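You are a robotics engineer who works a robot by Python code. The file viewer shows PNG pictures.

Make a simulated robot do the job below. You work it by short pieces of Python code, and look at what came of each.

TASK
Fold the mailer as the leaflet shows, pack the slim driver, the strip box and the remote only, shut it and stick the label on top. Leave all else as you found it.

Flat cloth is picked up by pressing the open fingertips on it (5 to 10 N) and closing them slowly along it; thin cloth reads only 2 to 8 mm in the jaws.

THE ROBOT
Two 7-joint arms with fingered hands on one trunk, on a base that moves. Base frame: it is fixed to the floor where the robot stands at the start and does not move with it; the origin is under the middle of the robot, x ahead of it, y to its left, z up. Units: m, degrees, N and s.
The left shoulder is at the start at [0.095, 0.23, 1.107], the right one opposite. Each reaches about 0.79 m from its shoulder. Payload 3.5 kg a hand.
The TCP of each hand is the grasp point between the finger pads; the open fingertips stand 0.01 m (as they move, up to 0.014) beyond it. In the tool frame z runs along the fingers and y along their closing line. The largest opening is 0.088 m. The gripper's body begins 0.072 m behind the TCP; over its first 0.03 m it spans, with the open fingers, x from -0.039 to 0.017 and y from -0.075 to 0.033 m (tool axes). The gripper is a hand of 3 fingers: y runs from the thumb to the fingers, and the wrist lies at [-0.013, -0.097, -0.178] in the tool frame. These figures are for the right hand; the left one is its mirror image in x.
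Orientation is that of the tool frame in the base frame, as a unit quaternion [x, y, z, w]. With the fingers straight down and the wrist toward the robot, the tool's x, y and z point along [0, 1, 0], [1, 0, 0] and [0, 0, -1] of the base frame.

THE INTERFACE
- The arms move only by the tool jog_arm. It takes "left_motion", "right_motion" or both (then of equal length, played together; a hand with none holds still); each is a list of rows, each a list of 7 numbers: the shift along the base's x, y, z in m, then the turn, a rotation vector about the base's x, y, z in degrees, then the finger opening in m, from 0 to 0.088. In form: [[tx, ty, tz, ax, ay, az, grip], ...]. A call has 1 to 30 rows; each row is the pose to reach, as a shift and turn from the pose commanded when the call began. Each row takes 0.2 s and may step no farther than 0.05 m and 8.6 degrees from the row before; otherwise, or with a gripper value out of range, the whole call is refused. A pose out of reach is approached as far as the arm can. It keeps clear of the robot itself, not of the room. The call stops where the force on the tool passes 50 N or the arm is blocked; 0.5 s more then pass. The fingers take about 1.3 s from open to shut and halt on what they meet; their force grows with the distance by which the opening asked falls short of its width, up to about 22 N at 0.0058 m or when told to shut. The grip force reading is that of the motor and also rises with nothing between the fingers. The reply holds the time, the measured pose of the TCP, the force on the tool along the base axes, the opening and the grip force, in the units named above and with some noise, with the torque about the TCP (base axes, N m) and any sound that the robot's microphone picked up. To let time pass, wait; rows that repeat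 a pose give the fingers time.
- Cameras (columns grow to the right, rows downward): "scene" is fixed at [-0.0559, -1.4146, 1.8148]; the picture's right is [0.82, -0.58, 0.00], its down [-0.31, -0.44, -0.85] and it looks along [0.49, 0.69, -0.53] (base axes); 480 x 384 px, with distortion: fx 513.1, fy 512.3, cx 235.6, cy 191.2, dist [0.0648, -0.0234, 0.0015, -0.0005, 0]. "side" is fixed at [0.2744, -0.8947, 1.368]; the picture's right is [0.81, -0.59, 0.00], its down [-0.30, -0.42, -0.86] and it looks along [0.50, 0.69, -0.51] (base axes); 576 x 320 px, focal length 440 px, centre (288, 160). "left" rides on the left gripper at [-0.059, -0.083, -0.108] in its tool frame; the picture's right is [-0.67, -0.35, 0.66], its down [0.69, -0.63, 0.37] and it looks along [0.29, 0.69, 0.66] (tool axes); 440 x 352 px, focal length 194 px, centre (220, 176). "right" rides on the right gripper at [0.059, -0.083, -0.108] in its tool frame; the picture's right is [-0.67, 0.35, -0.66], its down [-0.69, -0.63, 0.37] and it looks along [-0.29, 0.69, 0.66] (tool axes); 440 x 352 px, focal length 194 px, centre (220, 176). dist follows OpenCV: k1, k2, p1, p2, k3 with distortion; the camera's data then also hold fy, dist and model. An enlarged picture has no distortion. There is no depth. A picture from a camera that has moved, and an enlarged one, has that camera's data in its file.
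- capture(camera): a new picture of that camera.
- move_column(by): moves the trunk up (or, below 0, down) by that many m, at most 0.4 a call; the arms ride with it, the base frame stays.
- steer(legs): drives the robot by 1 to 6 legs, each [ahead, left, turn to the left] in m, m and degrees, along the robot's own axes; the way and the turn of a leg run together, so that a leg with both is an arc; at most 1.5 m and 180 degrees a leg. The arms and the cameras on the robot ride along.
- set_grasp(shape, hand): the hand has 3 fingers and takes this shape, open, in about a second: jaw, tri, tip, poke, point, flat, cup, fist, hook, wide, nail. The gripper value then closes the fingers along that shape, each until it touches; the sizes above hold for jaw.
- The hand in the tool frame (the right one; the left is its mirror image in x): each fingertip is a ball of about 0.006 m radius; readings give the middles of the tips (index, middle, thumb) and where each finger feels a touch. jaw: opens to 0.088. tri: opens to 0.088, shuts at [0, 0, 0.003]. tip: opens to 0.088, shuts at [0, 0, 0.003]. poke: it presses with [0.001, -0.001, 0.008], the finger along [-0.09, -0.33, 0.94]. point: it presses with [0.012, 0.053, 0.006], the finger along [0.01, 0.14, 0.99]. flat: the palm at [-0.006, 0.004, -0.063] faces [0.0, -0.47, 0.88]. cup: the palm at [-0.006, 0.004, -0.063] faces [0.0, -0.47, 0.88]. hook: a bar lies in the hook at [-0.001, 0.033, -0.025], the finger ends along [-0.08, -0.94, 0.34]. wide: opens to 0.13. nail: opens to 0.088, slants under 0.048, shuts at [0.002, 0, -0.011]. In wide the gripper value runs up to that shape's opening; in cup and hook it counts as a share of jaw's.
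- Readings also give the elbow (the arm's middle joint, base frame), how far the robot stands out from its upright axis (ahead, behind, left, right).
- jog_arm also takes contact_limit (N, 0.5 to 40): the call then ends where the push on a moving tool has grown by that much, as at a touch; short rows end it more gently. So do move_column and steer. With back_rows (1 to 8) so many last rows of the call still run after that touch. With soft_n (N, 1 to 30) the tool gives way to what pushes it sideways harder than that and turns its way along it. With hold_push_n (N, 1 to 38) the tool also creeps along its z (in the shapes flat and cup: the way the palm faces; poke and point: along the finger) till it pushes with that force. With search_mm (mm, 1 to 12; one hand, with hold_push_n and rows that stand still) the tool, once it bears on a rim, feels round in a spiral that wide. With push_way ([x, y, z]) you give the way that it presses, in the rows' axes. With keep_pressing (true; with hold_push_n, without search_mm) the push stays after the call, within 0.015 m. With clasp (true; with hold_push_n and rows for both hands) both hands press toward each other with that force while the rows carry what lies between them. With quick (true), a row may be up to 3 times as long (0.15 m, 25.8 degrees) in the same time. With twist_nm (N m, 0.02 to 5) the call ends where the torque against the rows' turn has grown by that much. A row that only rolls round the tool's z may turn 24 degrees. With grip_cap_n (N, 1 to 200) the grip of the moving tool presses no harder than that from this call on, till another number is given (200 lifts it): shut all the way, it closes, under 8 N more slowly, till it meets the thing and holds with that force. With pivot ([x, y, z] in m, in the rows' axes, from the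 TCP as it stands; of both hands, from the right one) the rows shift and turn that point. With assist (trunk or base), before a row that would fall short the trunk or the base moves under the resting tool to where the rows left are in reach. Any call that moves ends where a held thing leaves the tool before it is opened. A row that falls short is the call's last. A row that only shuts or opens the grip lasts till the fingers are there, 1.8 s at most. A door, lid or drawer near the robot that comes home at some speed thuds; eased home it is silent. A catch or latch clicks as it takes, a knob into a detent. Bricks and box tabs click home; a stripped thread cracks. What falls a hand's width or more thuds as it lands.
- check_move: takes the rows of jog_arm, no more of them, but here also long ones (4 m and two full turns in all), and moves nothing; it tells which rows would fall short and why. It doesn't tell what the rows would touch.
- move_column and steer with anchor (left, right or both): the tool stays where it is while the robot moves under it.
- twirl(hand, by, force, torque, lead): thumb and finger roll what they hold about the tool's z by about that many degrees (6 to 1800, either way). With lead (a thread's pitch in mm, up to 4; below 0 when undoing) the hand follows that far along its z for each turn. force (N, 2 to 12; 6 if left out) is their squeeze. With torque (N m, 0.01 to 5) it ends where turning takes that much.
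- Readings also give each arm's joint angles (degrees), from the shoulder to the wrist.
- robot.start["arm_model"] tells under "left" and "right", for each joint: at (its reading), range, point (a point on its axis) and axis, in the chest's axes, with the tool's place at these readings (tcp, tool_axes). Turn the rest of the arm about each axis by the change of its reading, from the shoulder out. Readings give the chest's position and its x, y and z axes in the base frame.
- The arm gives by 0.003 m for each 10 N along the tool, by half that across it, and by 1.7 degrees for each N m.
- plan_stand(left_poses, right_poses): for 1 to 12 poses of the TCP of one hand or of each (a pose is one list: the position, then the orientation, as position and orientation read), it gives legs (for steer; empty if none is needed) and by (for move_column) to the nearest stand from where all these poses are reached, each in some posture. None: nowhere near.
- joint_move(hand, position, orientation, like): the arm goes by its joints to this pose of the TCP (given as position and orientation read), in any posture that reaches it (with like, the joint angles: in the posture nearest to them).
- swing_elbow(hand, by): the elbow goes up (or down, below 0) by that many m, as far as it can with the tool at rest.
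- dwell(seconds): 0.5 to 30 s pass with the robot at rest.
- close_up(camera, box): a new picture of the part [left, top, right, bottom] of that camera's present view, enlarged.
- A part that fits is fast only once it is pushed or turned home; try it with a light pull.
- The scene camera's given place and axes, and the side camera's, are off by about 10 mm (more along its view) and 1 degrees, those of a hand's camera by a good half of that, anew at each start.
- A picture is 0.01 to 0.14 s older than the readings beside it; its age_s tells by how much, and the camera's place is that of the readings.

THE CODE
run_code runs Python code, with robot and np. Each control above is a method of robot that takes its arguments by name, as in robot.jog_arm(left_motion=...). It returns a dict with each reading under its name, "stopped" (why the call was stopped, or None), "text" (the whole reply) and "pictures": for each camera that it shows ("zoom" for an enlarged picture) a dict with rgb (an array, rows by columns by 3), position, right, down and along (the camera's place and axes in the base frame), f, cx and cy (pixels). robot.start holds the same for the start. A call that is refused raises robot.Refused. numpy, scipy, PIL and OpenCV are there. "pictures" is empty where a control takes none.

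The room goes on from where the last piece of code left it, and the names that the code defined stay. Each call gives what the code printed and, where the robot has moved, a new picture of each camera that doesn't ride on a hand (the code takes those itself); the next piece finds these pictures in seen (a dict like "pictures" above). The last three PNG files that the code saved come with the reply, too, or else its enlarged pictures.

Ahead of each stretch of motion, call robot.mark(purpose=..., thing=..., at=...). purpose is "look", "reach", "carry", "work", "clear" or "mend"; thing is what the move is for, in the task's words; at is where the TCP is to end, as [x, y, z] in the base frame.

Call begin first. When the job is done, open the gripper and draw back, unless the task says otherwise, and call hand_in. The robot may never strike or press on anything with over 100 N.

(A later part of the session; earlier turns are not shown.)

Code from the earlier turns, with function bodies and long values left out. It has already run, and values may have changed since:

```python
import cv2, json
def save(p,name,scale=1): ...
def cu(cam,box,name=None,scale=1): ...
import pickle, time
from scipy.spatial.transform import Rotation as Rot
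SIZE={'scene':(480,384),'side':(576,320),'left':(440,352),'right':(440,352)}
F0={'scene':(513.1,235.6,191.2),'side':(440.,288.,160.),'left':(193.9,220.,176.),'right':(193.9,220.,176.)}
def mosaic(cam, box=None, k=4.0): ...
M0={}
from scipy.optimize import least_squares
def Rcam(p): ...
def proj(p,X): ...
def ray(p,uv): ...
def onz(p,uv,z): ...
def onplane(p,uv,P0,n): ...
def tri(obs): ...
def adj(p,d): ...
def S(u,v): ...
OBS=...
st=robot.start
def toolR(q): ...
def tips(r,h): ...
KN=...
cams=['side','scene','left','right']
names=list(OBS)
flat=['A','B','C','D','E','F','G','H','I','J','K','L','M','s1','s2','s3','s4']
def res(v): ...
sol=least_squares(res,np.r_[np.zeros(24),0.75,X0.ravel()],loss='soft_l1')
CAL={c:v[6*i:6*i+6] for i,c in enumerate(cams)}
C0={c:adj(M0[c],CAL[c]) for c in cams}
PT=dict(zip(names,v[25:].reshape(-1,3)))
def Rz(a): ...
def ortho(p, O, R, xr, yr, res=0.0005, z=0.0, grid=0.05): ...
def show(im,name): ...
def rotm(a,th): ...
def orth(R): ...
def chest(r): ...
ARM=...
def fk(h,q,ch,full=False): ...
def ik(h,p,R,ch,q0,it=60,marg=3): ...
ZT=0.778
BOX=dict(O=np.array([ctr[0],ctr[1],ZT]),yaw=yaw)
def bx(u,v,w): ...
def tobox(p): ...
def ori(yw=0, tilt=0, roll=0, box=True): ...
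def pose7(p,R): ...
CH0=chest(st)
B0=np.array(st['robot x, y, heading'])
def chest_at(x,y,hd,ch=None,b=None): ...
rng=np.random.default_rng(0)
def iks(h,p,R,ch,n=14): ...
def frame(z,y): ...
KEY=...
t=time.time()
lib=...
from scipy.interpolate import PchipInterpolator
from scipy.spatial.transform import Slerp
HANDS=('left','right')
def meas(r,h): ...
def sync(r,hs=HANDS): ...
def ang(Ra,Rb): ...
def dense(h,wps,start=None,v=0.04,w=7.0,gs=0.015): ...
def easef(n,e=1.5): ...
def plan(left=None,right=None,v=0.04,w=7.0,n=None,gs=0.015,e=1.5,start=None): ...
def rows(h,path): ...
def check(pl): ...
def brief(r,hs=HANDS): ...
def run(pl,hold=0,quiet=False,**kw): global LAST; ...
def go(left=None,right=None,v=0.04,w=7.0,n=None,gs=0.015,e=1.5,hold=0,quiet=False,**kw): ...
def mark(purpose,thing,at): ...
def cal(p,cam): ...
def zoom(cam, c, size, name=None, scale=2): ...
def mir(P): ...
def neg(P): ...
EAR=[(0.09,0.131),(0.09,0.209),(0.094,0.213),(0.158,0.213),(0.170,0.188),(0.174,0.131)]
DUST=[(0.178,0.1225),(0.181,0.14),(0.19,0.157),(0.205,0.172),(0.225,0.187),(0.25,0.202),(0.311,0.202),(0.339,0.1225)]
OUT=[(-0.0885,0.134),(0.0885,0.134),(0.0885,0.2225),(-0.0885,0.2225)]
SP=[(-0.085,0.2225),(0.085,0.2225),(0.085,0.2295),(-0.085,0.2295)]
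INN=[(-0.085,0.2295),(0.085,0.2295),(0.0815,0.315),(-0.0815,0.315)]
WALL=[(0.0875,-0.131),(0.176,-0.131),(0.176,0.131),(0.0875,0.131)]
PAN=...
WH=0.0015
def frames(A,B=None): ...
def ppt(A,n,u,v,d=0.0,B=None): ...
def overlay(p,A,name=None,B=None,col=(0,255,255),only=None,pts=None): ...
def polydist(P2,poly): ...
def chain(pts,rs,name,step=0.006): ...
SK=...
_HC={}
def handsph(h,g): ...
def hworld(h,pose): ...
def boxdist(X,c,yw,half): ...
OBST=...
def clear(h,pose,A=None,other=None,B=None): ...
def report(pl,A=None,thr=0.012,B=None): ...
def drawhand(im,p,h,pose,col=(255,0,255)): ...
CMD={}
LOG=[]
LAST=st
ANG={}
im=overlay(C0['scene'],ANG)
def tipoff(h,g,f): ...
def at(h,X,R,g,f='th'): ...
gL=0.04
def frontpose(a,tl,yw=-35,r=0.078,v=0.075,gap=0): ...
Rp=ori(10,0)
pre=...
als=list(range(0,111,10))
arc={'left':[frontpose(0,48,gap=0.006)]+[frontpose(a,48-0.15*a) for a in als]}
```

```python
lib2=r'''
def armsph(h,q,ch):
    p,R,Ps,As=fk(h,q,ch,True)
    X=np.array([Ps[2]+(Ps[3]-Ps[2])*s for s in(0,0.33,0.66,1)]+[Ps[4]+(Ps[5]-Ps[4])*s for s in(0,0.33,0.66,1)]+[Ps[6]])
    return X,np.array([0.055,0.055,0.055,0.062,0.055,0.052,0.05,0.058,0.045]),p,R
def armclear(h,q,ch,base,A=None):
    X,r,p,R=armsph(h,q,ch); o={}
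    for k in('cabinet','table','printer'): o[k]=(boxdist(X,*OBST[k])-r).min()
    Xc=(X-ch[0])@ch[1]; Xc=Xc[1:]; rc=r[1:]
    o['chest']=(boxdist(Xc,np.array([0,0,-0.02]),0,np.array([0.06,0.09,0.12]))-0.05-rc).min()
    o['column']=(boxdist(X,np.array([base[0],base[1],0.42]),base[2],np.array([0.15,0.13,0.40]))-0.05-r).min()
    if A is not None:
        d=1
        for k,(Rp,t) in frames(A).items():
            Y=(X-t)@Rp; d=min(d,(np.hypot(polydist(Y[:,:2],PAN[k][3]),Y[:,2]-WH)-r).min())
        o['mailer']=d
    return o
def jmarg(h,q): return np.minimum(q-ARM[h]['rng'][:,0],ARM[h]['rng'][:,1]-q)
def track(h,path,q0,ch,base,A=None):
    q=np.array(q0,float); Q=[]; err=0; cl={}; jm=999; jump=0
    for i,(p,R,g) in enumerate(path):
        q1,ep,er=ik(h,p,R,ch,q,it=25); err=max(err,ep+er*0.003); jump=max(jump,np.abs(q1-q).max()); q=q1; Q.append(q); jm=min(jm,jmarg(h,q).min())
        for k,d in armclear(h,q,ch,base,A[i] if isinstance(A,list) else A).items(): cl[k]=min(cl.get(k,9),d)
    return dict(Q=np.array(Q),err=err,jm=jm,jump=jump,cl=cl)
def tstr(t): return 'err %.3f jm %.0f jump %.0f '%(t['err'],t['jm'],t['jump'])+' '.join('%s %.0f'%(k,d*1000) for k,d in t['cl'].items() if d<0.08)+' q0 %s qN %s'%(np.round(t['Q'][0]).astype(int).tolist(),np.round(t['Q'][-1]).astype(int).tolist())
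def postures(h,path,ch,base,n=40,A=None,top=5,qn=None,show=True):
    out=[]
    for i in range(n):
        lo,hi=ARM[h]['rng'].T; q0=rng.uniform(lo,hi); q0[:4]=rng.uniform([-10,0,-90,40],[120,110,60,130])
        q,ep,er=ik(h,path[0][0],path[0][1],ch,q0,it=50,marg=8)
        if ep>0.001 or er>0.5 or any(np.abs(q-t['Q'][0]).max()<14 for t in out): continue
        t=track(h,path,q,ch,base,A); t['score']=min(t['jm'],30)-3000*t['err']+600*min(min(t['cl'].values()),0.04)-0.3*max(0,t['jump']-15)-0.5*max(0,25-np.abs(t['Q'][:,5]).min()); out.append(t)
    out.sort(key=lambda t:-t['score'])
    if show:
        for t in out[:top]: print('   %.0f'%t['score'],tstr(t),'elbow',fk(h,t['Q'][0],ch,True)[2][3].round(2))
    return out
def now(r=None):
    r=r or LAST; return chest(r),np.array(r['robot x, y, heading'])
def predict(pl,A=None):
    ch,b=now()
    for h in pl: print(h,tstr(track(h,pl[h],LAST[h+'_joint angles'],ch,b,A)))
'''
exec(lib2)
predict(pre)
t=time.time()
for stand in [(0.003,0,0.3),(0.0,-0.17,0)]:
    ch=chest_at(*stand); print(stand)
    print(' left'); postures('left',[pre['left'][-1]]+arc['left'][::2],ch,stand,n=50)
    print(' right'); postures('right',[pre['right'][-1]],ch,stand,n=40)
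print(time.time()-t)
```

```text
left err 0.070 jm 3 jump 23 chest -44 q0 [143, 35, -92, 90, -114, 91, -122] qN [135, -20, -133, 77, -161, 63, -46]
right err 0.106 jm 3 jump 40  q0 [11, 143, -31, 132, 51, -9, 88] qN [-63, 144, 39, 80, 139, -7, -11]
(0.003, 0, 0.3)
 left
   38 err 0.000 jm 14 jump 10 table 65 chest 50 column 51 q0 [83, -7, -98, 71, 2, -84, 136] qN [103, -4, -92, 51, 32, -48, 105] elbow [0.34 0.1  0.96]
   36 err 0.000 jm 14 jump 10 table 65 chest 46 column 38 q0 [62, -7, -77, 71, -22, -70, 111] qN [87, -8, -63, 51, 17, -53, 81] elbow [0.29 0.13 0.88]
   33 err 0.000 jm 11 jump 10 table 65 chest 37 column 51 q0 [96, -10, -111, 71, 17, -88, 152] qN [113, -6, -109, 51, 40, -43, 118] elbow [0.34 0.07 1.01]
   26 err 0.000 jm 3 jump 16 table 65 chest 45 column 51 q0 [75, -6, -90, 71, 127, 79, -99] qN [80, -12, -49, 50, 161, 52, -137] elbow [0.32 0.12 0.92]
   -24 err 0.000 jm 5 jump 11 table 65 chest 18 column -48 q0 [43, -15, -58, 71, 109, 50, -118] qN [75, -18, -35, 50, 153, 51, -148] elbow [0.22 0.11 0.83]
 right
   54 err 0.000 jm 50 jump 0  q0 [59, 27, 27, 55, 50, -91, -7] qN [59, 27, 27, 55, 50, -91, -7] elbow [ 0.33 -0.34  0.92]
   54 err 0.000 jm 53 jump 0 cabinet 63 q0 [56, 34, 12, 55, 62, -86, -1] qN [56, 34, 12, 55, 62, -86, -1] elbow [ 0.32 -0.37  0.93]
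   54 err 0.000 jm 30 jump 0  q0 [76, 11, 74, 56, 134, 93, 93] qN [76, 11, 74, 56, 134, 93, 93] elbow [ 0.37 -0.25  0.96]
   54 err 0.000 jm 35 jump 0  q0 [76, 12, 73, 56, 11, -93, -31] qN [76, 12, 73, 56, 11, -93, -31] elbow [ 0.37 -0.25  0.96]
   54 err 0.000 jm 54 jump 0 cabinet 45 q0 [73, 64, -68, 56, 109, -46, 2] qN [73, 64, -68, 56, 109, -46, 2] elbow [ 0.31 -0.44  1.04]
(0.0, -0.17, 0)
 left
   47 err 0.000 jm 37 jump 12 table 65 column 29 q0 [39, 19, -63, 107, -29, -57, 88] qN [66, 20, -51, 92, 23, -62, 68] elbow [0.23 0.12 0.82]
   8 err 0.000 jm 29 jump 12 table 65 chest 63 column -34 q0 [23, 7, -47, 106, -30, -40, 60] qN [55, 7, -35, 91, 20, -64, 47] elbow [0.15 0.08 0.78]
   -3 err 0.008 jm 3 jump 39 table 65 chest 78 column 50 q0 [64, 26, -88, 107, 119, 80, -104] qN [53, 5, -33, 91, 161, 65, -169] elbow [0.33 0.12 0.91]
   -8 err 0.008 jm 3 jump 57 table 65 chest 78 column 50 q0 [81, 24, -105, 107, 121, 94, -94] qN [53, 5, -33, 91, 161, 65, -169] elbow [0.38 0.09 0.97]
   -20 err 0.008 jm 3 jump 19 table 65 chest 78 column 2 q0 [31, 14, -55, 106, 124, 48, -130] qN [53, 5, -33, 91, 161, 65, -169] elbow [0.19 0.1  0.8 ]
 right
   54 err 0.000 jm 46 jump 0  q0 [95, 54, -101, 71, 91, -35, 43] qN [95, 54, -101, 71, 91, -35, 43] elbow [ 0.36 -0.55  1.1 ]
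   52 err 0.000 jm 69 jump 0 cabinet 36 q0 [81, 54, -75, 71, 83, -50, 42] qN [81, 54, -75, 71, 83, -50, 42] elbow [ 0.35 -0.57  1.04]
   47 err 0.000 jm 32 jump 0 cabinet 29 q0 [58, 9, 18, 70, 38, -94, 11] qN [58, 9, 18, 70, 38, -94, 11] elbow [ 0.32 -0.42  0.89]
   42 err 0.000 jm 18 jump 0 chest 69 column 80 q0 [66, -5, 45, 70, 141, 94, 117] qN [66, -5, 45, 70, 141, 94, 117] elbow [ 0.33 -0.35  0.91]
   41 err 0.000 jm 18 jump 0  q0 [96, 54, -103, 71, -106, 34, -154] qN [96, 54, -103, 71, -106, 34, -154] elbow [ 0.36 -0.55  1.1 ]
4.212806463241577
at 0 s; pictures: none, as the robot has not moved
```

```python
def jsim(h,q1,g=0.088,A=None,q0=None,n=25,ch=None,b=None):
    if ch is None: ch,b=now()
    q0=np.array(q0 if q0 is not None else LAST[h+'_joint angles'],float); best={}; P=[]
    for s in np.linspace(0,1,n):
        q=q0+(np.array(q1)-q0)*s; p,R=fk(h,q,ch); P.append(p)
        o={k:d for k,(d,_) in clear(h,(p,R,g),A,CMD['left' if h=='right' else 'right']).items()}; o.update({'arm_'+k:d for k,d in armclear(h,q,ch,b,A).items()})
        for k,d in o.items():
            if d<best.get(k,(9,))[0]: best[k]=(d,s)
    P=np.array(P); d=P[-1]-P[0]; d/=np.linalg.norm(d); dev=np.linalg.norm(np.cross(P-P[0],d),axis=1).max()
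    return 'len %.2f dev %.2f zmin %.3f dq %.0f '%(np.linalg.norm(np.diff(P,axis=0),axis=1).sum(),dev,P[:,2].min(),np.abs(np.array(q1)-q0).max())+' '.join('%s %.0f@%.2f'%(k,d*1000,s) for k,(d,s) in best.items() if d<0.06)
ch,b=now()
RP=(bx(0.0,-0.07,0.07),Rp,0.088)
o=postures('right',[RP,(bx(0.02,-0.07,0.012),Rp,0.004)],ch,b,n=80,show=False)
for t in o[:14]:
    if t['Q'][0][5]<0: print('%.0f'%t['score'],tstr(t),'\n      ',jsim('right',t['Q'][0],A=ANG))
LP=at('left',bx(-0.21,0.10,0.07),ori(-35,42),gL)
o=postures('left',[LP,pre['left'][-1]]+arc['left'][::2],ch,b,n=80,show=False)
for t in o[:8]: print('%.0f'%t['score'],tstr(t),'\n      ',jsim('left',t['Q'][0],A=ANG))
```

```text
54 err 0.000 jm 52 jump 15 cabinet 69 q0 [56, 31, 21, 67, 61, -102, 5] qN [57, 30, 19, 54, 55, -87, -5] 
       len 0.58 dev 0.22 zmin 0.848 dq 113 base 58@1.00 arm_cabinet -6@0.75
53 err 0.000 jm 37 jump 16  q0 [68, 14, 54, 67, 33, -110, -13] qN [65, 17, 50, 55, 31, -93, -19] 
       len 0.95 dev 0.37 zmin 0.848 dq 129 base 58@1.00 arm_cabinet 2@0.67
45 err 0.000 jm 21 jump 12  q0 [103, 71, -118, 68, 138, -30, -8] qN [92, 63, -110, 55, 143, -29, -16] 
       len 0.41 dev 0.11 zmin 0.805 dq 97 table 16@0.75 cabinet 8@0.54 base 13@0.75 front 18@0.75 eFR 22@0.71 oR 13@0.75 arm_cabinet 8@0.54
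44 err 0.000 jm 52 jump 12 cabinet 24 q0 [53, 45, 0, 67, 76, -90, 12] qN [55, 40, -1, 54, 70, -78, 1] 
       len 0.46 dev 0.16 zmin 0.848 dq 99 base 58@1.00 arm_cabinet -5@0.88
44 err 0.000 jm 53 jump 13 cabinet 24 q0 [66, 68, -49, 67, 100, -59, 13] qN [65, 59, -50, 55, 98, -54, 4] 
       len 0.39 dev 0.12 zmin 0.848 dq 76 base 58@1.00 arm_cabinet 38@0.96
40 err 0.000 jm 52 jump 12 cabinet 17 q0 [59, 63, -33, 67, 93, -69, 14] qN [60, 54, -34, 54, 90, -62, 4] 
       len 0.40 dev 0.13 zmin 0.848 dq 81 base 58@1.00 arm_cabinet 18@0.96
37 err 0.000 jm 15 jump 18 table 65 chest 51 column 51 q0 [74, -2, -76, 89, 6, -86, 107] qN [93, -5, -74, 51, 23, -52, 91] 
       len 0.51 dev 0.16 zmin 0.867 dq 234 other 36@0.67
37 err 0.000 jm 15 jump 18 table 65 chest 51 column 51 q0 [87, 0, -86, 89, 16, -91, 122] qN [101, -4, -89, 51, 31, -49, 103] 
       len 0.49 dev 0.15 zmin 0.867 dq 249 other 38@0.67
26 err 0.000 jm 3 jump 18 table 65 chest 45 column 51 q0 [94, 1, -91, 89, 147, 92, -104] qN [80, -12, -49, 50, 161, 52, -137] 
       len 0.93 dev 0.28 zmin 0.867 dq 258 
18 err 0.000 jm 3 jump 22 table 65 chest 44 column 29 q0 [66, -4, -70, 89, 132, 82, -130] qN [80, -12, -49, 50, 161, 52, -137] 
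       len 0.95 dev 0.28 zmin 0.867 dq 243 arm_chest 60@1.00
-7 err 0.000 jm 9 jump 23 table 65 chest 29 column -21 q0 [50, -12, -57, 88, -15, -71, 75] qN [78, -14, -43, 50, 5, -52, 65] 
       len 0.57 dev 0.18 zmin 0.867 dq 202 other 11@0.62 arm_chest 31@1.00 arm_column -14@1.00
-19 err 0.000 jm 7 jump 27 table 65 chest 23 column -36 q0 [50, -12, -57, 88, 126, 70, -144] qN [76, -16, -39, 50, 155, 51, -146] 
       len 0.97 dev 0.28 zmin 0.867 dq 237 arm_chest 30@1.00 arm_column -15@1.00
at 0 s; pictures: none, as the robot has not moved
```

```python
def jmove(h,pose,like):
    global LAST
    r=robot.joint_move(hand=h,position=list(map(float,pose[0])),orientation=list(map(float,Rot.from_matrix(pose[1]).as_quat())),like=list(map(float,like)))
    LAST=r; CMD[h]=[np.array(pose[0]),pose[1],CMD[h][2]]; print(brief(r)); print('  elbows',r['left_elbow'],r['right_elbow'],'chest',r['chest position'],r['robot x, y, heading'])
    if r['stopped']: sync(r,[h])
    return r
qR,_,_=ik('right',RP[0],RP[1],ch,[72,72,-62,67,105,-50,14]); print(qR,jsim('right',qR,A=ANG))
mark('reach','mailer',RP[0]); r=jmove('right',RP,qR)
if not r['stopped']:
    mark('reach','mailer front wall',LP[0]); r=jmove('left',LP,[80,-1,-81,89,11,-88,114])
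```

```text
[ 72.5364  71.0557 -62.5882  67.6015 105.3629 -52.768   11.1382] len 0.39 dev 0.12 zmin 0.848 dq 78 base 58@1.00 arm_cabinet 54@0.96
t=2.9 stopped=None
 L box=[-0.1287  0.2895  0.354 ] err=[-0.1 -0.1  0.2] ang=0.2 F=[0.3 0.5 0.3] M=[-0.01, 0.0, 0.01] w=0.0876 gf=0.0 q=[144, 38, -93, 89, -111, 94, -127]
 R box=[-0.001  -0.0697  0.0703] err=[-1.1  0.2  0.3] ang=0.2 F=[0.2 0.6 0.1] M=[-0.04, 0.01, -0.01] w=0.0877 gf=0.1 q=[70, 71, -59, 70, 103, -54, 13]
  elbows [0.315, 0.2342, 1.3136] [0.2851, -0.4718, 1.0609] chest [0.0409, -0.001, 1.084] [0.0032, -0.0, 0.3]
t=7.1 stopped=None
 L box=[-0.1943  0.09    0.0884] err=[ 0.6  0.6 -0.9] ang=0.1 F=[ 0.8 -0.3  0. ] M=[-0.02, -0.01, -0.03] w=0.088 gf=0.1 q=[79, 0, -79, 91, 10, -89, 113]
 R box=[-0.0009 -0.0697  0.0703] err=[-1.   0.2  0.3] ang=0.2 F=[-0.2 -0.4 -0.7] M=[-0.01, -0.01, 0.01] w=0.0877 gf=0.2 q=[70, 72, -59, 70, 103, -55, 13]
  elbows [0.3484, 0.1372, 0.9467] [0.2851, -0.4718, 1.0609] chest [0.0402, -0.0024, 1.0835] [0.0032, -0.0, 0.3]
at 7 s; pictures: scene, side
```

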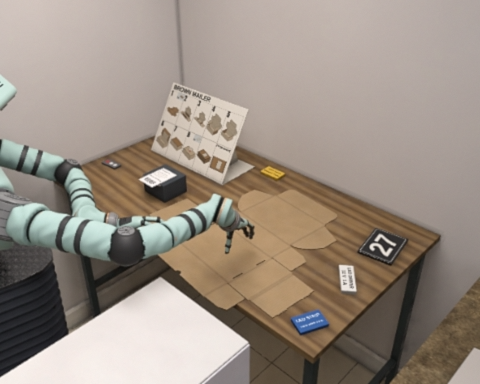

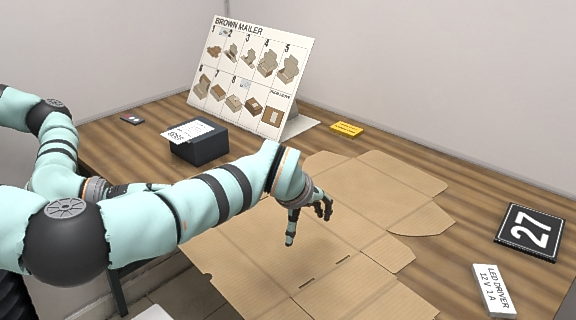

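```python
M1={'left':mosaic('left',k=2.5),'right':mosaic('right',k=2.5)}
for h in HANDS: overlay(cal(M1[h],h),ANG,h+'.png')
pre=plan(left=[at('left',bx(-0.197,0.085,-0.008),ori(-35,48),gL)],right=[(bx(0.02,-0.07,0.022),Rp,0.004)])
report(pre,ANG); predict(pre); print(check({h:pre[h]+arc[h] for h in pre}))
```

```text
left 7 rows: 
right 7 rows: base 10mm(th,row6)
left err 0.000 jm 17 jump 3 chest 57 column 49 q0 [79, -1, -81, 88, 8, -88, 114] qN [75, -6, -90, 72, -7, -80, 126]
right err 0.000 jm 55 jump 3 cabinet 34 q0 [70, 70, -59, 67, 103, -54, 12] qN [69, 62, -58, 57, 103, -51, 4]
every row is in reach
left fingertips at the last pose, as now bent (base frame): [[0.638, -0.298, 0.895], [0.646, -0.286, 0.895], [0.568, -0.25, 0.844]]
right fingertips at the last pose, as now bent (base frame): [[0.73, -0.382, 0.788], [0.735, -0.395, 0.787], [0.635, -0.411, 0.789]]
at 7 s; pictures: scene, side, left.png, right.png
```

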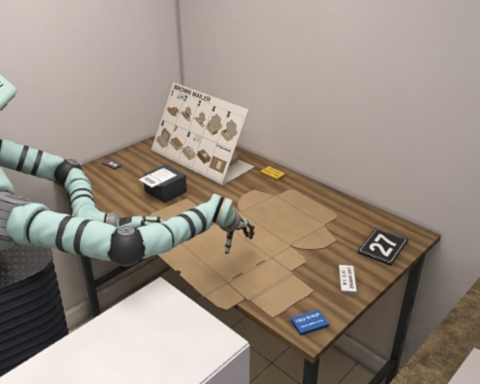

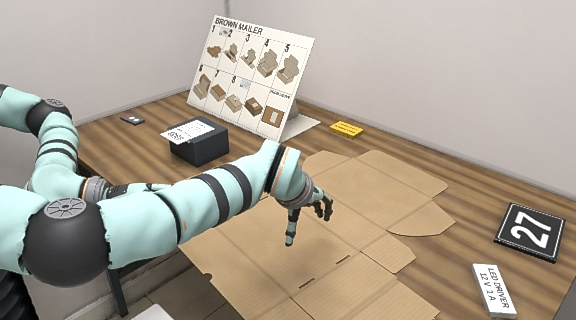

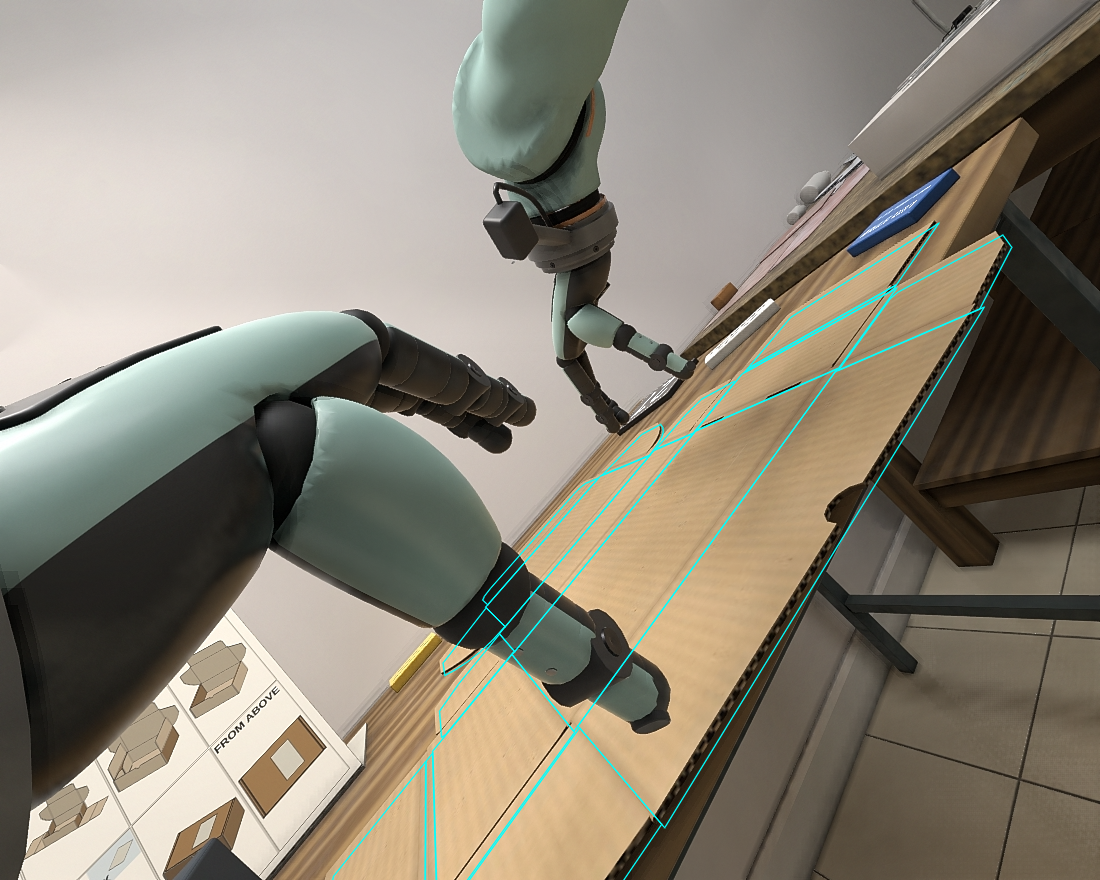

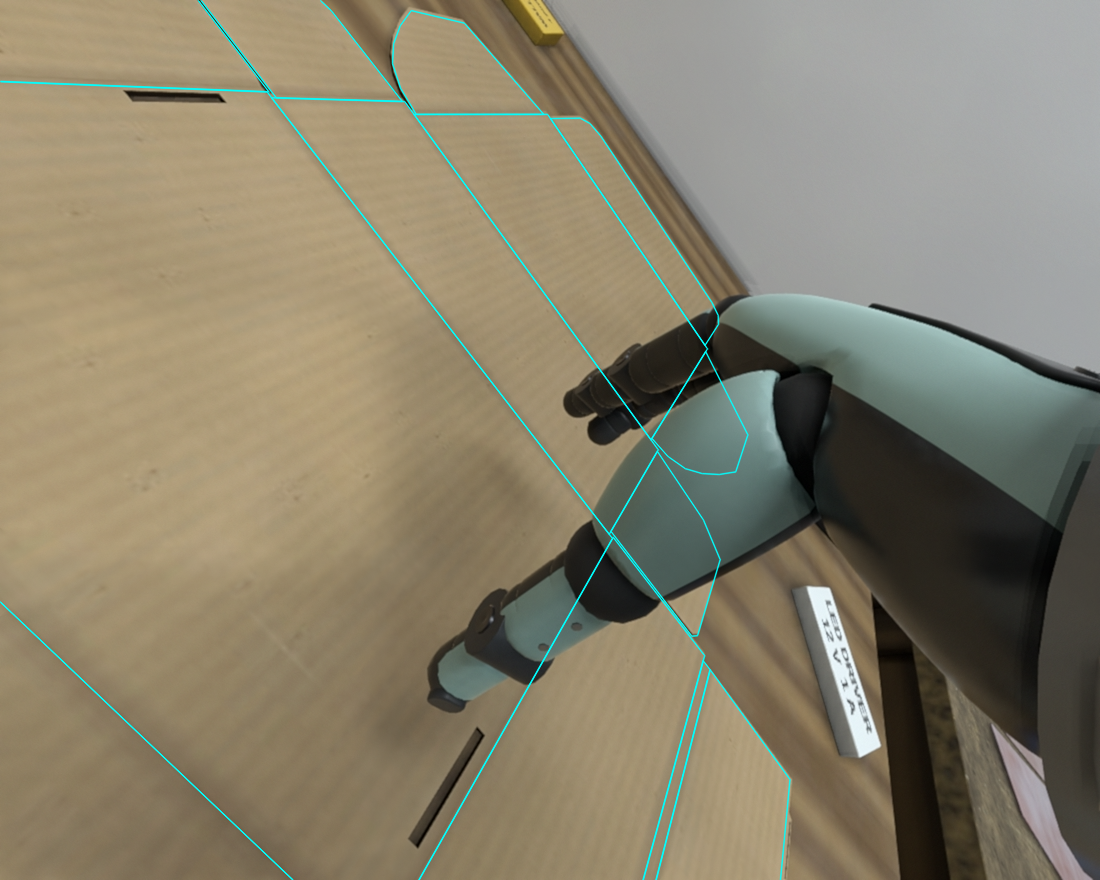

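```python
mark('reach','mailer',bx(0.02,-0.07,0.012))
r=run(pre)
r=go(right=[(bx(0.02,-0.07,0.006),)],v=0.004,contact_limit=7)
print(r['left_fingertips'],r['right_fingertips'],r['right_elbow'])
print(tips(r,'right')-[0,0,ZT])
```

```text
t=9.0 stopped=None
 L box=[-0.183   0.0761  0.0127] err=[ 0.7  0.4 -0.4] ang=0.4 F=[-0.5 -0.1 -0.2] M=[0.0, -0.01, -0.02] w=0.0428 gf=1.9 q=[75, -6, -90, 73, -7, -80, 126]
 R box=[ 0.0205 -0.071   0.0222] err=[ 0.6 -0.9  0.2] ang=0.3 F=[-0.4  0.6  0.5] M=[0.01, -0.01, 0.01] w=0.0159 gf=0.0 q=[69, 63, -58, 59, 102, -51, 6]
 | left joints allow a turn about the tool's z of: [100.0, -20.0] | right joints allow a turn about the tool's z of: [100.0, -30.0]
t=10.6 stopped=stopped in row 5 (right hand): the force on the tool changed by as much as was asked; the commanded pose now lies on the row's line, as far along as the tool got
 L box=[-0.183   0.0763  0.0129] err=[ 0.7  0.6 -0.2] ang=0.4 F=[-1.  -0.7  0.8] M=[0.03, 0.0, 0.02] w=0.04 gf=0.1 q=[75, -6, -90, 73, -7, -80, 126]
 R box=[ 0.0213 -0.069   0.0149] err=[1.2 1.1 8.9] ang=0.2 F=[ 1.1 -0.4  3. ] M=[-0.03, 0.0, 0.0] w=0.0047 gf=0.0 q=[68, 62, -58, 58, 102, -50, 5]
 | right_touch: [[0.0082, 0.009, 0.0098], -, [0.0021, -0.011, 0.0099]] | right joints allow a turn about the tool's z of: [100.0, -30.0] | stopped in row 5 (right hand): the force on the tool changed by as much as was asked; the commanded pose now lies on the row's line, as far along as the tool got
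[[-0.0053, 0.0244, 0.003], [0.009, 0.0259, 0.0034], [-0.0003, -0.0252, 0.0023]] [[0.0053, 0.0074, 0.0028], [-0.0082, 0.0075, 0.003], [0.0004, -0.0089, 0.0025]] [0.307, -0.4431, 1.0253]
[[ 0.691  -0.3906  0.0121]
 [ 0.6944 -0.4037  0.0119]
 [ 0.6764 -0.3994  0.0124]]
at 11 s; pictures: scene, side
```

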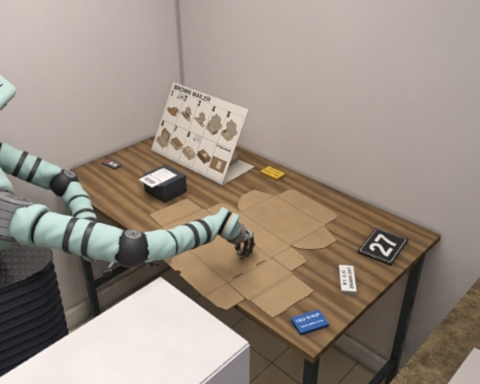

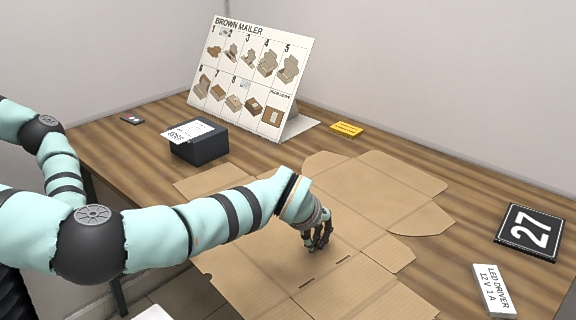

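```python
VIEWS={c:(c,M0[c]) for c in cams}; VIEWS['l1']=('left',M1['left']); VIEWS['r1']=('right',M1['right'])
OBS['s2']['r1']=(175,97); OBS['s3']['r1']=(446,787); OBS['K']['r1']=(411,9); OBS['B']['r1']=(269,91); OBS['E']['r1']=(405,101); OBS['I']['r1']=(791,779)
OBS['s4']['l1']=(784,388); OBS['s3']['l1']=(713,424); OBS['A']['l1']=(571,724); OBS['lf2']['l1']=(364,764)
def res(v):
    Cc={k:adj(p,v[6*cams.index(c):6*cams.index(c)+6]) for k,(c,p) in VIEWS.items()}; X=v[25:].reshape(-1,3); z=v[24]; r=[(z-0.783)/0.0003]
    for n,x in zip(names,X):
        for c,uv in OBS[n].items(): r+=list((proj(Cc[c],x)[0]-uv)/(1.5 if c in cams else 2.0))
        if n in flat: r.append((x[2]-z)/0.0005)
    for x,o in KN:
        for c,uv in o.items(): r+=list((proj(Cc[c],x)[0]-uv)/(4 if c in('side','scene') else 12))
    for i,c in enumerate(cams):
        k=1 if i<2 else 0.55
        r+=list(v[6*i:6*i+3]/(0.007*k))+list(v[6*i+3:6*i+6]/(np.radians(0.7)*k))
    return np.array(r)
sol=least_squares(res,sol.x,loss='soft_l1'); v=sol.x; CAL={c:v[6*i:6*i+6] for i,c in enumerate(cams)}
for c in cams: print(c,CAL[c][:3],np.degrees(CAL[c][3:]))
C0={c:cal(M0[c],c) for c in cams}; PT=dict(zip(names,v[25:].reshape(-1,3))); print(v[24],sol.cost)
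for n in names:
    if 'l1' in OBS[n] or 'r1' in OBS[n]: print(n,PT[n],{c:np.round(proj(cal(VIEWS[c][1],VIEWS[c][0]),PT[n])[0]-uv,1).tolist() for c,uv in OBS[n].items()})
ctr=(PT['A']+PT['B']+PT['C']+PT['D'])/4
ex=(PT['B']+PT['C']-PT['A']-PT['D']); ey=(PT['A']+PT['B']-PT['C']-PT['D'])
yaw=(np.arctan2(ex[1],ex[0])+3*np.arctan2(-ey[0],ey[1]))/4; print(ctr,np.degrees(yaw))
for n in flat: print(n,(PT[n]-ctr)@Rz(yaw))
a=zoom('left',bx(-0.176,0.03,0.003),0.07,'a.png'); zoom('side',CMD['right'][0]+[0,0,0.04],0.22,'b.png')
```

```text
side [-0.0038  0.0033  0.    ] [ 0.2884 -0.4635 -0.0109]
scene [-0.0033 -0.003   0.0198] [-0.0896 -0.0484  0.292 ]
left [-0.0011  0.0041  0.0047] [ 0.0841  0.201  -0.2877]
right [0.0018 0.0083 0.005 ] [ 0.4629 -0.4265  0.2198]
0.7829636891815804 223.1564933960261
A [ 0.5577 -0.2051  0.7832] {'side': [-0.4, 1.1], 'scene': [0.3, 0.0], 'left': [-1.0, 0.2], 'right': [-0.5, 0.2], 'l1': [0.7, -1.3]}
B [ 0.7339 -0.1923  0.7828] {'side': [-0.1, -0.3], 'scene': [1.0, 0.0], 'left': [0.5, -0.7], 'right': [0.0, -0.3], 'r1': [-1.0, -0.6]}
E [ 0.8218 -0.1927  0.783 ] {'side': [-0.2, 0.1], 'scene': [-1.1, -0.2], 'left': [-0.1, 0.3], 'right': [-0.3, -0.9], 'r1': [5.0, 5.1]}
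I [ 0.7586 -0.636   0.7828] {'side': [0.7, -0.3], 'scene': [-0.3, -1.8], 'r1': [-1.2, 3.3]}
K [ 0.9477 -0.1066  0.7829] {'side': [-1.0, 0.5], 'scene': [-0.6, -0.3], 'left': [-0.4, -0.2], 'right': [-0.0, -1.2], 'r1': [51.2, 9.9]}
s2 [ 0.6911 -0.2001  0.7831] {'side': [-0.1, 1.1], 'scene': [0.1, 0.3], 'left': [0.1, 1.4], 'right': [0.2, -0.3], 'r1': [1.1, -0.5]}
s3 [ 0.7097 -0.4522  0.783 ] {'side': [-0.3, 1.0], 'scene': [-0.6, 1.1], 'right': [-1.6, 0.2], 'r1': [122.4, -203.0], 'l1': [-1.0, -2.6]}
s4 [ 0.6189 -0.4595  0.7832] {'side': [-0.2, 0.4], 'scene': [0.3, 0.5], 'l1': [-0.9, 1.8]}
lf2 [ 0.8682 -0.0056  0.7857] {'side': [-0.1, 0.2], 'scene': [0.4, 0.3], 'left': [0.1, 0.0], 'l1': [-1.9, -0.1]}
[ 0.6555 -0.3298  0.7829] 4.239597200717064
A [-0.0883  0.1316  0.0003]
B [ 0.0884  0.1314 -0.0001]
C [ 0.0884 -0.1313 -0.0002]
D [-0.0885 -0.1317  0.    ]
E [0.1761 0.1245 0.0001]
F [ 0.1761 -0.1233 -0.0002]
G [-0.0811  0.3127 -0.    ]
H [0.0803 0.3136 0.0001]
I [ 0.0803 -0.3129 -0.0001]
J [ 0.3085 -0.1994  0.0001]
K [0.308 0.201 0.   ]
L [ 0.1555 -0.2116 -0.    ]
M [-0.1567  0.2117  0.0002]
s1 [-0.0463  0.1269  0.0002]
s2 [0.0451 0.1268 0.0002]
s3 [ 0.0451 -0.126   0.0001]
s4 [-0.0461 -0.1266  0.0003]
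at 11 s; pictures: a.png, b.png
```

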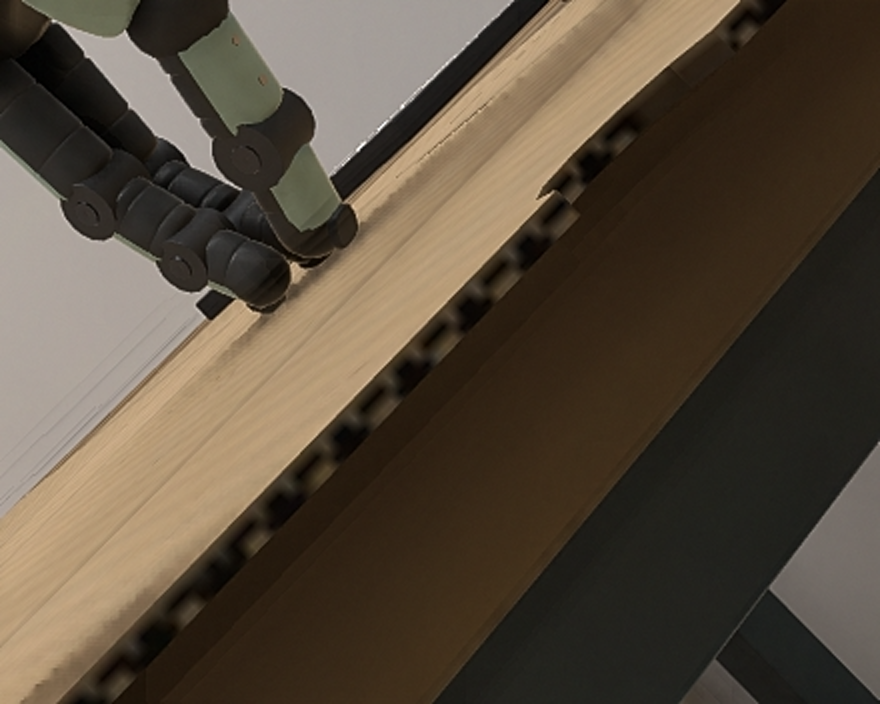

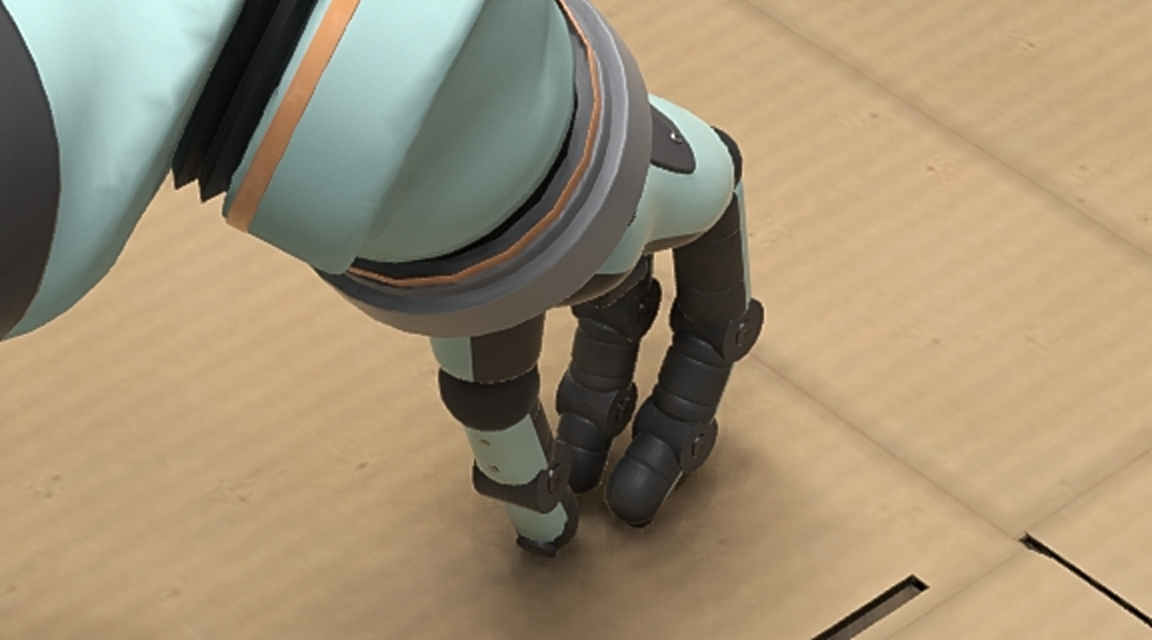

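```python
OBS['s4']['r1']=OBS['s3'].pop('r1'); OBS['K']['r1']=(463,21); OBS['E'].pop('r1')
sol=least_squares(res,sol.x,loss='soft_l1'); v=sol.x; CAL={c:v[6*i:6*i+6] for i,c in enumerate(cams)}
for c in cams: print(c,CAL[c][:3],np.degrees(CAL[c][3:]))
C0={c:cal(M0[c],c) for c in cams}; PT=dict(zip(names,v[25:].reshape(-1,3))); print(v[24],sol.cost)
for n in names:
    if 'l1' in OBS[n] or 'r1' in OBS[n]: print(n,{c:np.round(proj(cal(VIEWS[c][1],VIEWS[c][0]),PT[n])[0]-uv,1).tolist() for c,uv in OBS[n].items() if c in('l1','r1')})
ctr=(PT['A']+PT['B']+PT['C']+PT['D'])/4
ex=(PT['B']+PT['C']-PT['A']-PT['D']); ey=(PT['A']+PT['B']-PT['C']-PT['D'])
yaw=(np.arctan2(ex[1],ex[0])+3*np.arctan2(-ey[0],ey[1]))/4; print(ctr,np.degrees(yaw))
for n in 'ACEFGHIJKL': print(n,(PT[n]-ctr)@Rz(yaw))
ZT=0.780; BOX=dict(O=np.array([ctr[0],ctr[1],ZT]),yaw=yaw)
tc=[onz(C0['scene'],S(*uv),ZT) for uv in [(1483,1550),(2082,973)]]+[onz(C0['side'],(200,541),ZT)]; print(tc)
cc=(tc[1]+tc[2])/2; OBST['table']=(np.array([cc[0],cc[1],ZT-0.015]),10.5,np.array([np.linalg.norm(tc[1]-tc[0])/2,np.linalg.norm(tc[2]-tc[0])/2,0.015]))
print(tobox(tips(LAST,'left')), tobox(tips(LAST,'right')))
p=zoom('right',CMD['right'][0],0.25); drawhand(im:=overlay(p,ANG),p,'right',CMD['right']); show(im,'a.png')
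p=zoom('left',bx(-0.176,0.05,0.003),0.25); drawhand(im:=overlay(p,ANG),p,'right',CMD['right']); show(im,'b.png')
```

```text
side [-0.0048  0.0026 -0.0016] [ 0.2663 -0.3536 -0.0297]
scene [-0.0056 -0.0041  0.0165] [-0.1145  0.0612  0.2762]
left [-0.0009  0.0043  0.0048] [ 0.19    0.1352 -0.2926]
right [0.0019 0.0084 0.005 ] [ 0.4835 -0.3741  0.2531]
0.7829408389811182 28.531859722554465
A {'l1': [0.7, -1.1]}
B {'r1': [-0.1, -0.2]}
I {'r1': [-0.7, 2.8]}
K {'r1': [0.5, -0.6]}
s2 {'r1': [2.4, -0.2]}
s3 {'l1': [-1.2, -1.8]}
s4 {'l1': [-0.4, 2.3], 'r1': [1.5, -0.3]}
lf2 {'l1': [-1.4, -0.0]}
[ 0.6562 -0.3301  0.7829] 4.21172105181527
A [-0.0884  0.1317  0.0002]
C [ 0.0887 -0.1315 -0.0002]
E [0.1768 0.1242 0.    ]
F [ 0.1766 -0.1236 -0.0002]
G [-0.0812  0.3129 -0.    ]
H [0.0806 0.3138 0.0001]
I [ 0.0805 -0.3135 -0.0001]
J [ 0.3093 -0.2     0.0002]
K [ 0.309   0.2008 -0.    ]
L [ 0.1559 -0.212  -0.    ]
[array([ 0.5988, -0.8074,  0.78  ]), array([ 1.2763, -0.6811,  0.78  ]), array([0.3685, 0.4309, 0.78  ])]
[[-0.1682  0.0609  0.027 ]
 [-0.1589  0.0719  0.0278]
 [-0.1931  0.0843 -0.0093]] [[ 0.0303 -0.0629  0.0101]
 [ 0.0327 -0.0762  0.0099]
 [ 0.0151 -0.0706  0.0104]]
at 11 s; pictures: a.png, b.png
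```

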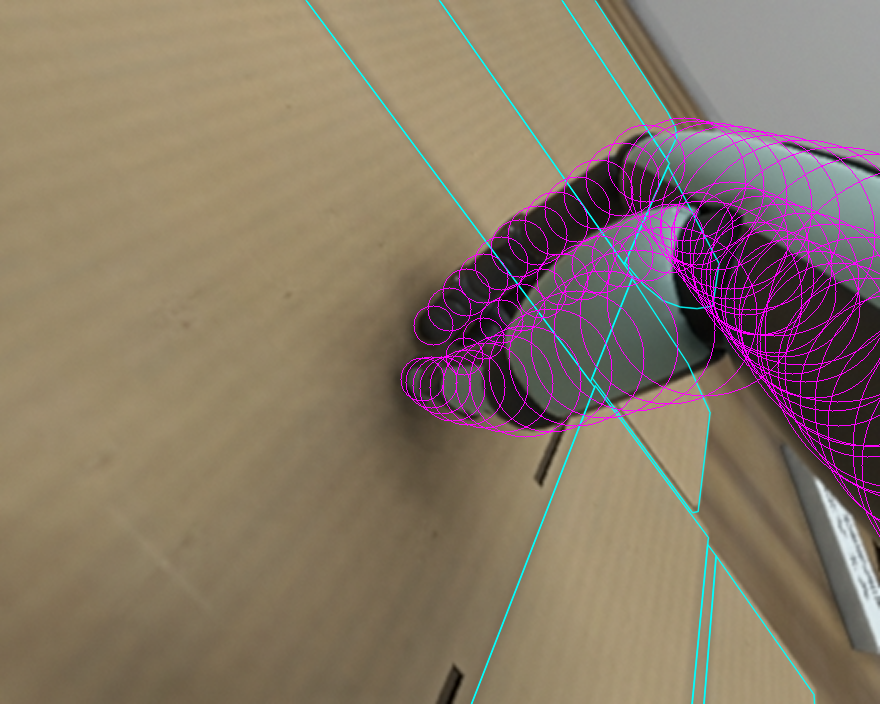

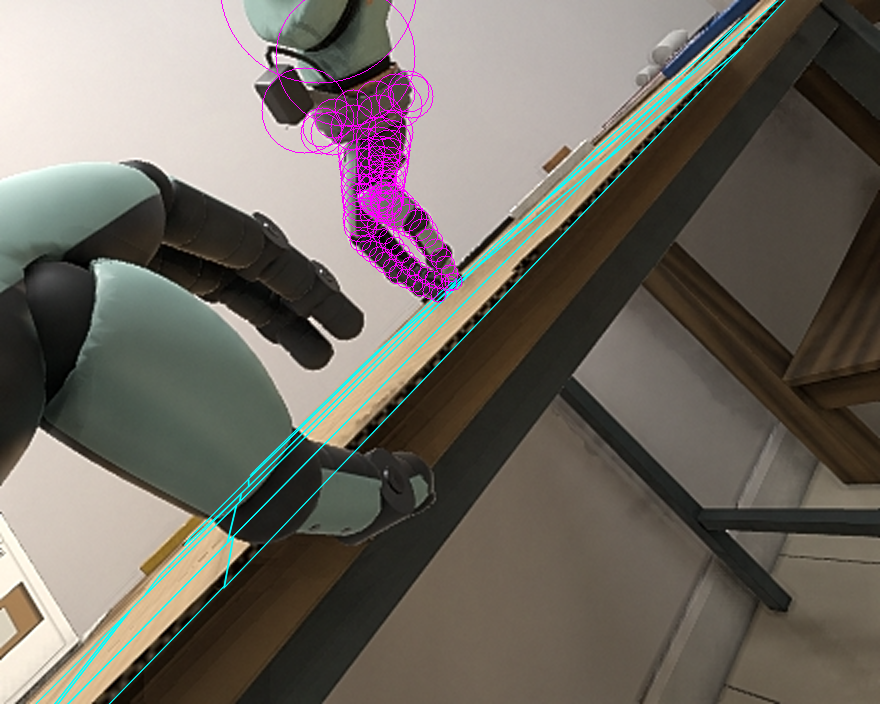

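```python
k=0.995
PAN={n:(par,None if hp is None else (hp[0]*k,hp[1]*k),ax,[(u*k,v*k) for u,v in P]) for n,(par,hp,ax,P) in PAN.items()}
UH=0.0875*k
def frontpose(a,tl,yw=-35,r=0.077,v=0.075,gap=0):
    return at('left',ppt({'front':a},'front',-UH-r,v,-0.0078-gap),ori(yw,tl),gL)
hold=(CMD['right'][0]-[0,0,0.002],)
mark('work','mailer front wall',frontpose(105,32)[0])
pl=plan(left=[frontpose(0,48,gap=0.003)],right=[hold],v=0.015); report(pl,ANG); r=run(pl)
pl=plan(left=[frontpose(a,48-0.15*a) for a in range(5,106,10)],v=0.012); r=run(pl,hold=3)
p=zoom('left',bx(-0.08,0.0,0.05),0.4); overlay(p,{'front':105},'a.png')
p=zoom('side',bx(-0.08,0.0,0.05),0.55); overlay(p,{'front':105},'b.png')
```

```text
left 3 rows: table 5mm(th,row2), front -8mm(th,row2)
right 3 rows: table 1mm(th,row2), base -2mm(th,row2)
t=11.6 stopped=None
 L box=[-0.1486  0.0662  0.0119] err=[2.1 0.7 0.1] ang=0.3 F=[-2.1  0.1 -0.9] M=[-0.01, -0.01, 0.0] w=0.0405 gf=0.0 q=[78, -7, -90, 66, -8, -74, 127]
 R box=[ 0.024  -0.0691  0.0128] err=[0.3 0.2 2.8] ang=0.3 F=[1.1 0.  4.9] M=[0.0, -0.03, -0.02] w=0.0047 gf=0.1 q=[68, 62, -58, 57, 102, -50, 5]
 | left_touch: [-, -, [0.0017, -0.0283, -0.0166]] | right_touch: [[0.0085, 0.0089, 0.0101], -, [0.0025, -0.0115, 0.0099]] | left joints allow a turn about the tool's z of: [130.0, -20.0] | right joints allow a turn about the tool's z of: [100.0, -30.0]
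t=15.3 stopped=None
 L box=[-0.0558  0.0615  0.0937] err=[ 1.5 -1.2 -0.1] ang=0.3 F=[-2.9  1.  -1.5] M=[0.0, 0.04, 0.0] w=0.0396 gf=0.1 q=[100, -2, -86, 56, 28, -54, 104]
 R box=[ 0.0239 -0.0691  0.0129] err=[0.2 0.2 2.9] ang=0.2 F=[ 1.  -0.9  5.1] M=[0.01, 0.04, 0.06] w=0.0066 gf=7.3 q=[68, 62, -58, 57, 102, -50, 4]
 | left_mean force: [-2.08, 1.34, -0.44] | left_touch: [-, -, [0.0029, -0.0214, 0.0032]] | right_mean force: [1.2, -0.36, 5.19] | right_touch: [[0.008, 0.0089, 0.011], -, [0.0025, -0.0137, 0.0099]] | left joints allow a turn about the tool's z of: [50.0, -20.0]
at 15 s; pictures: scene, side, a.png, b.png
```

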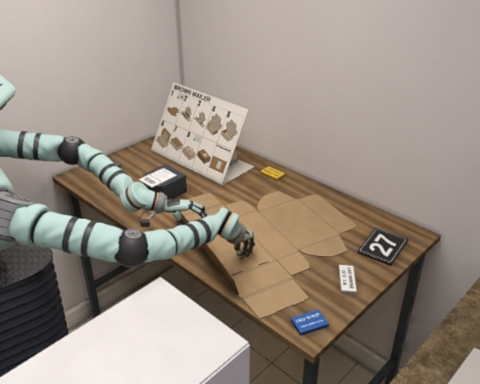

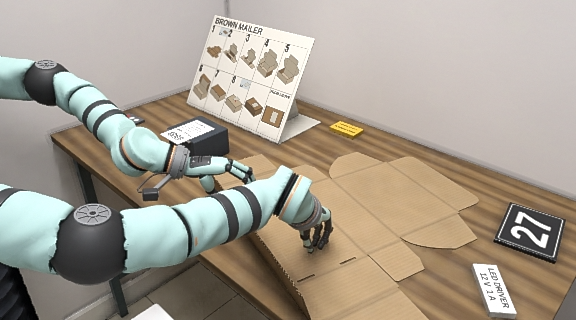

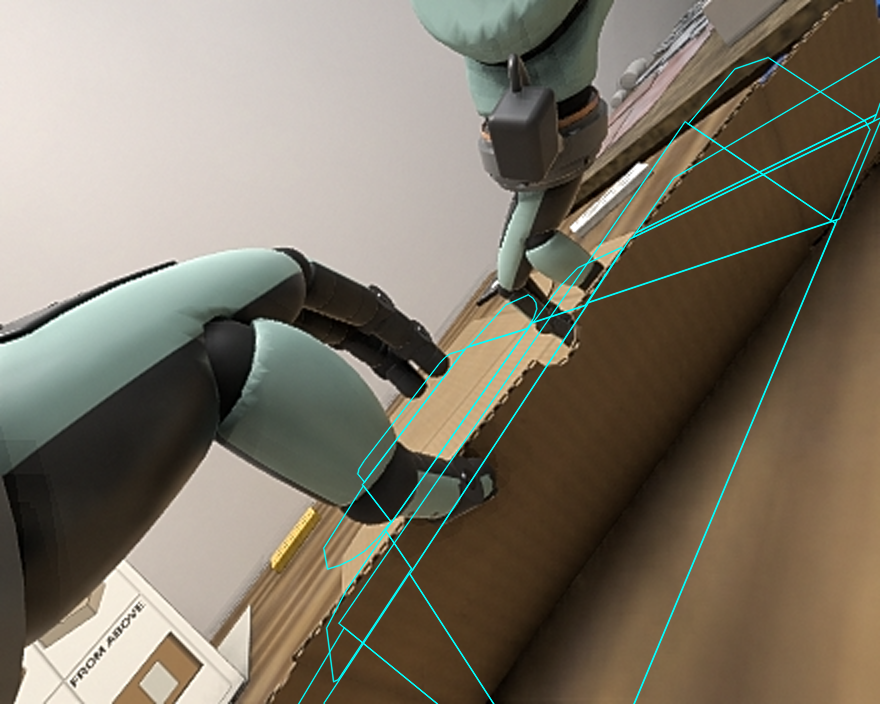

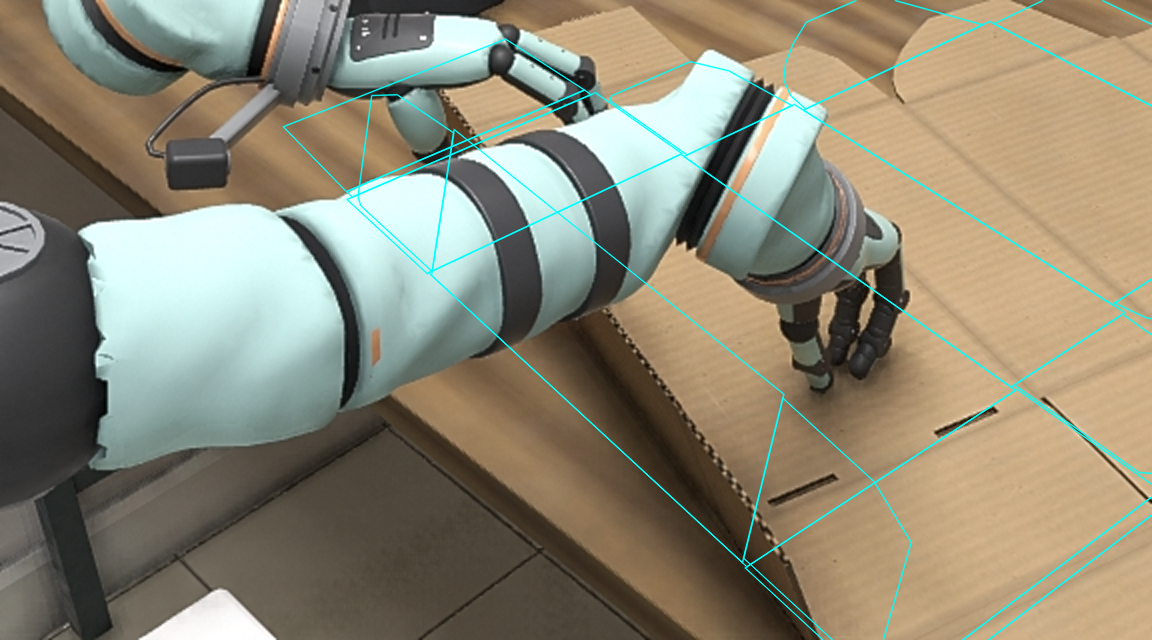

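```python
def topview(cam='scene',name='a.png',xr=(0.42,1.2),yr=(-0.85,0.15),res=0.0008,box=None,k=3):
    m=cal(mosaic(cam,box or ([130,165,380,345] if cam=='scene' else [140,130,576,320]),k=k),cam)
    if name: show(ortho(m,np.array([0,0,ZT+0.003]),np.eye(3),xr,yr,res,grid=0.1),name)
    return m
ms=topview(name=None,k=4); save(ms,'a.png')
pl_=zoom('left',bx(-0.08,0.0,0.05),1.4,'b.png')
```

```text
at 15 s; pictures: a.png, b.png
```

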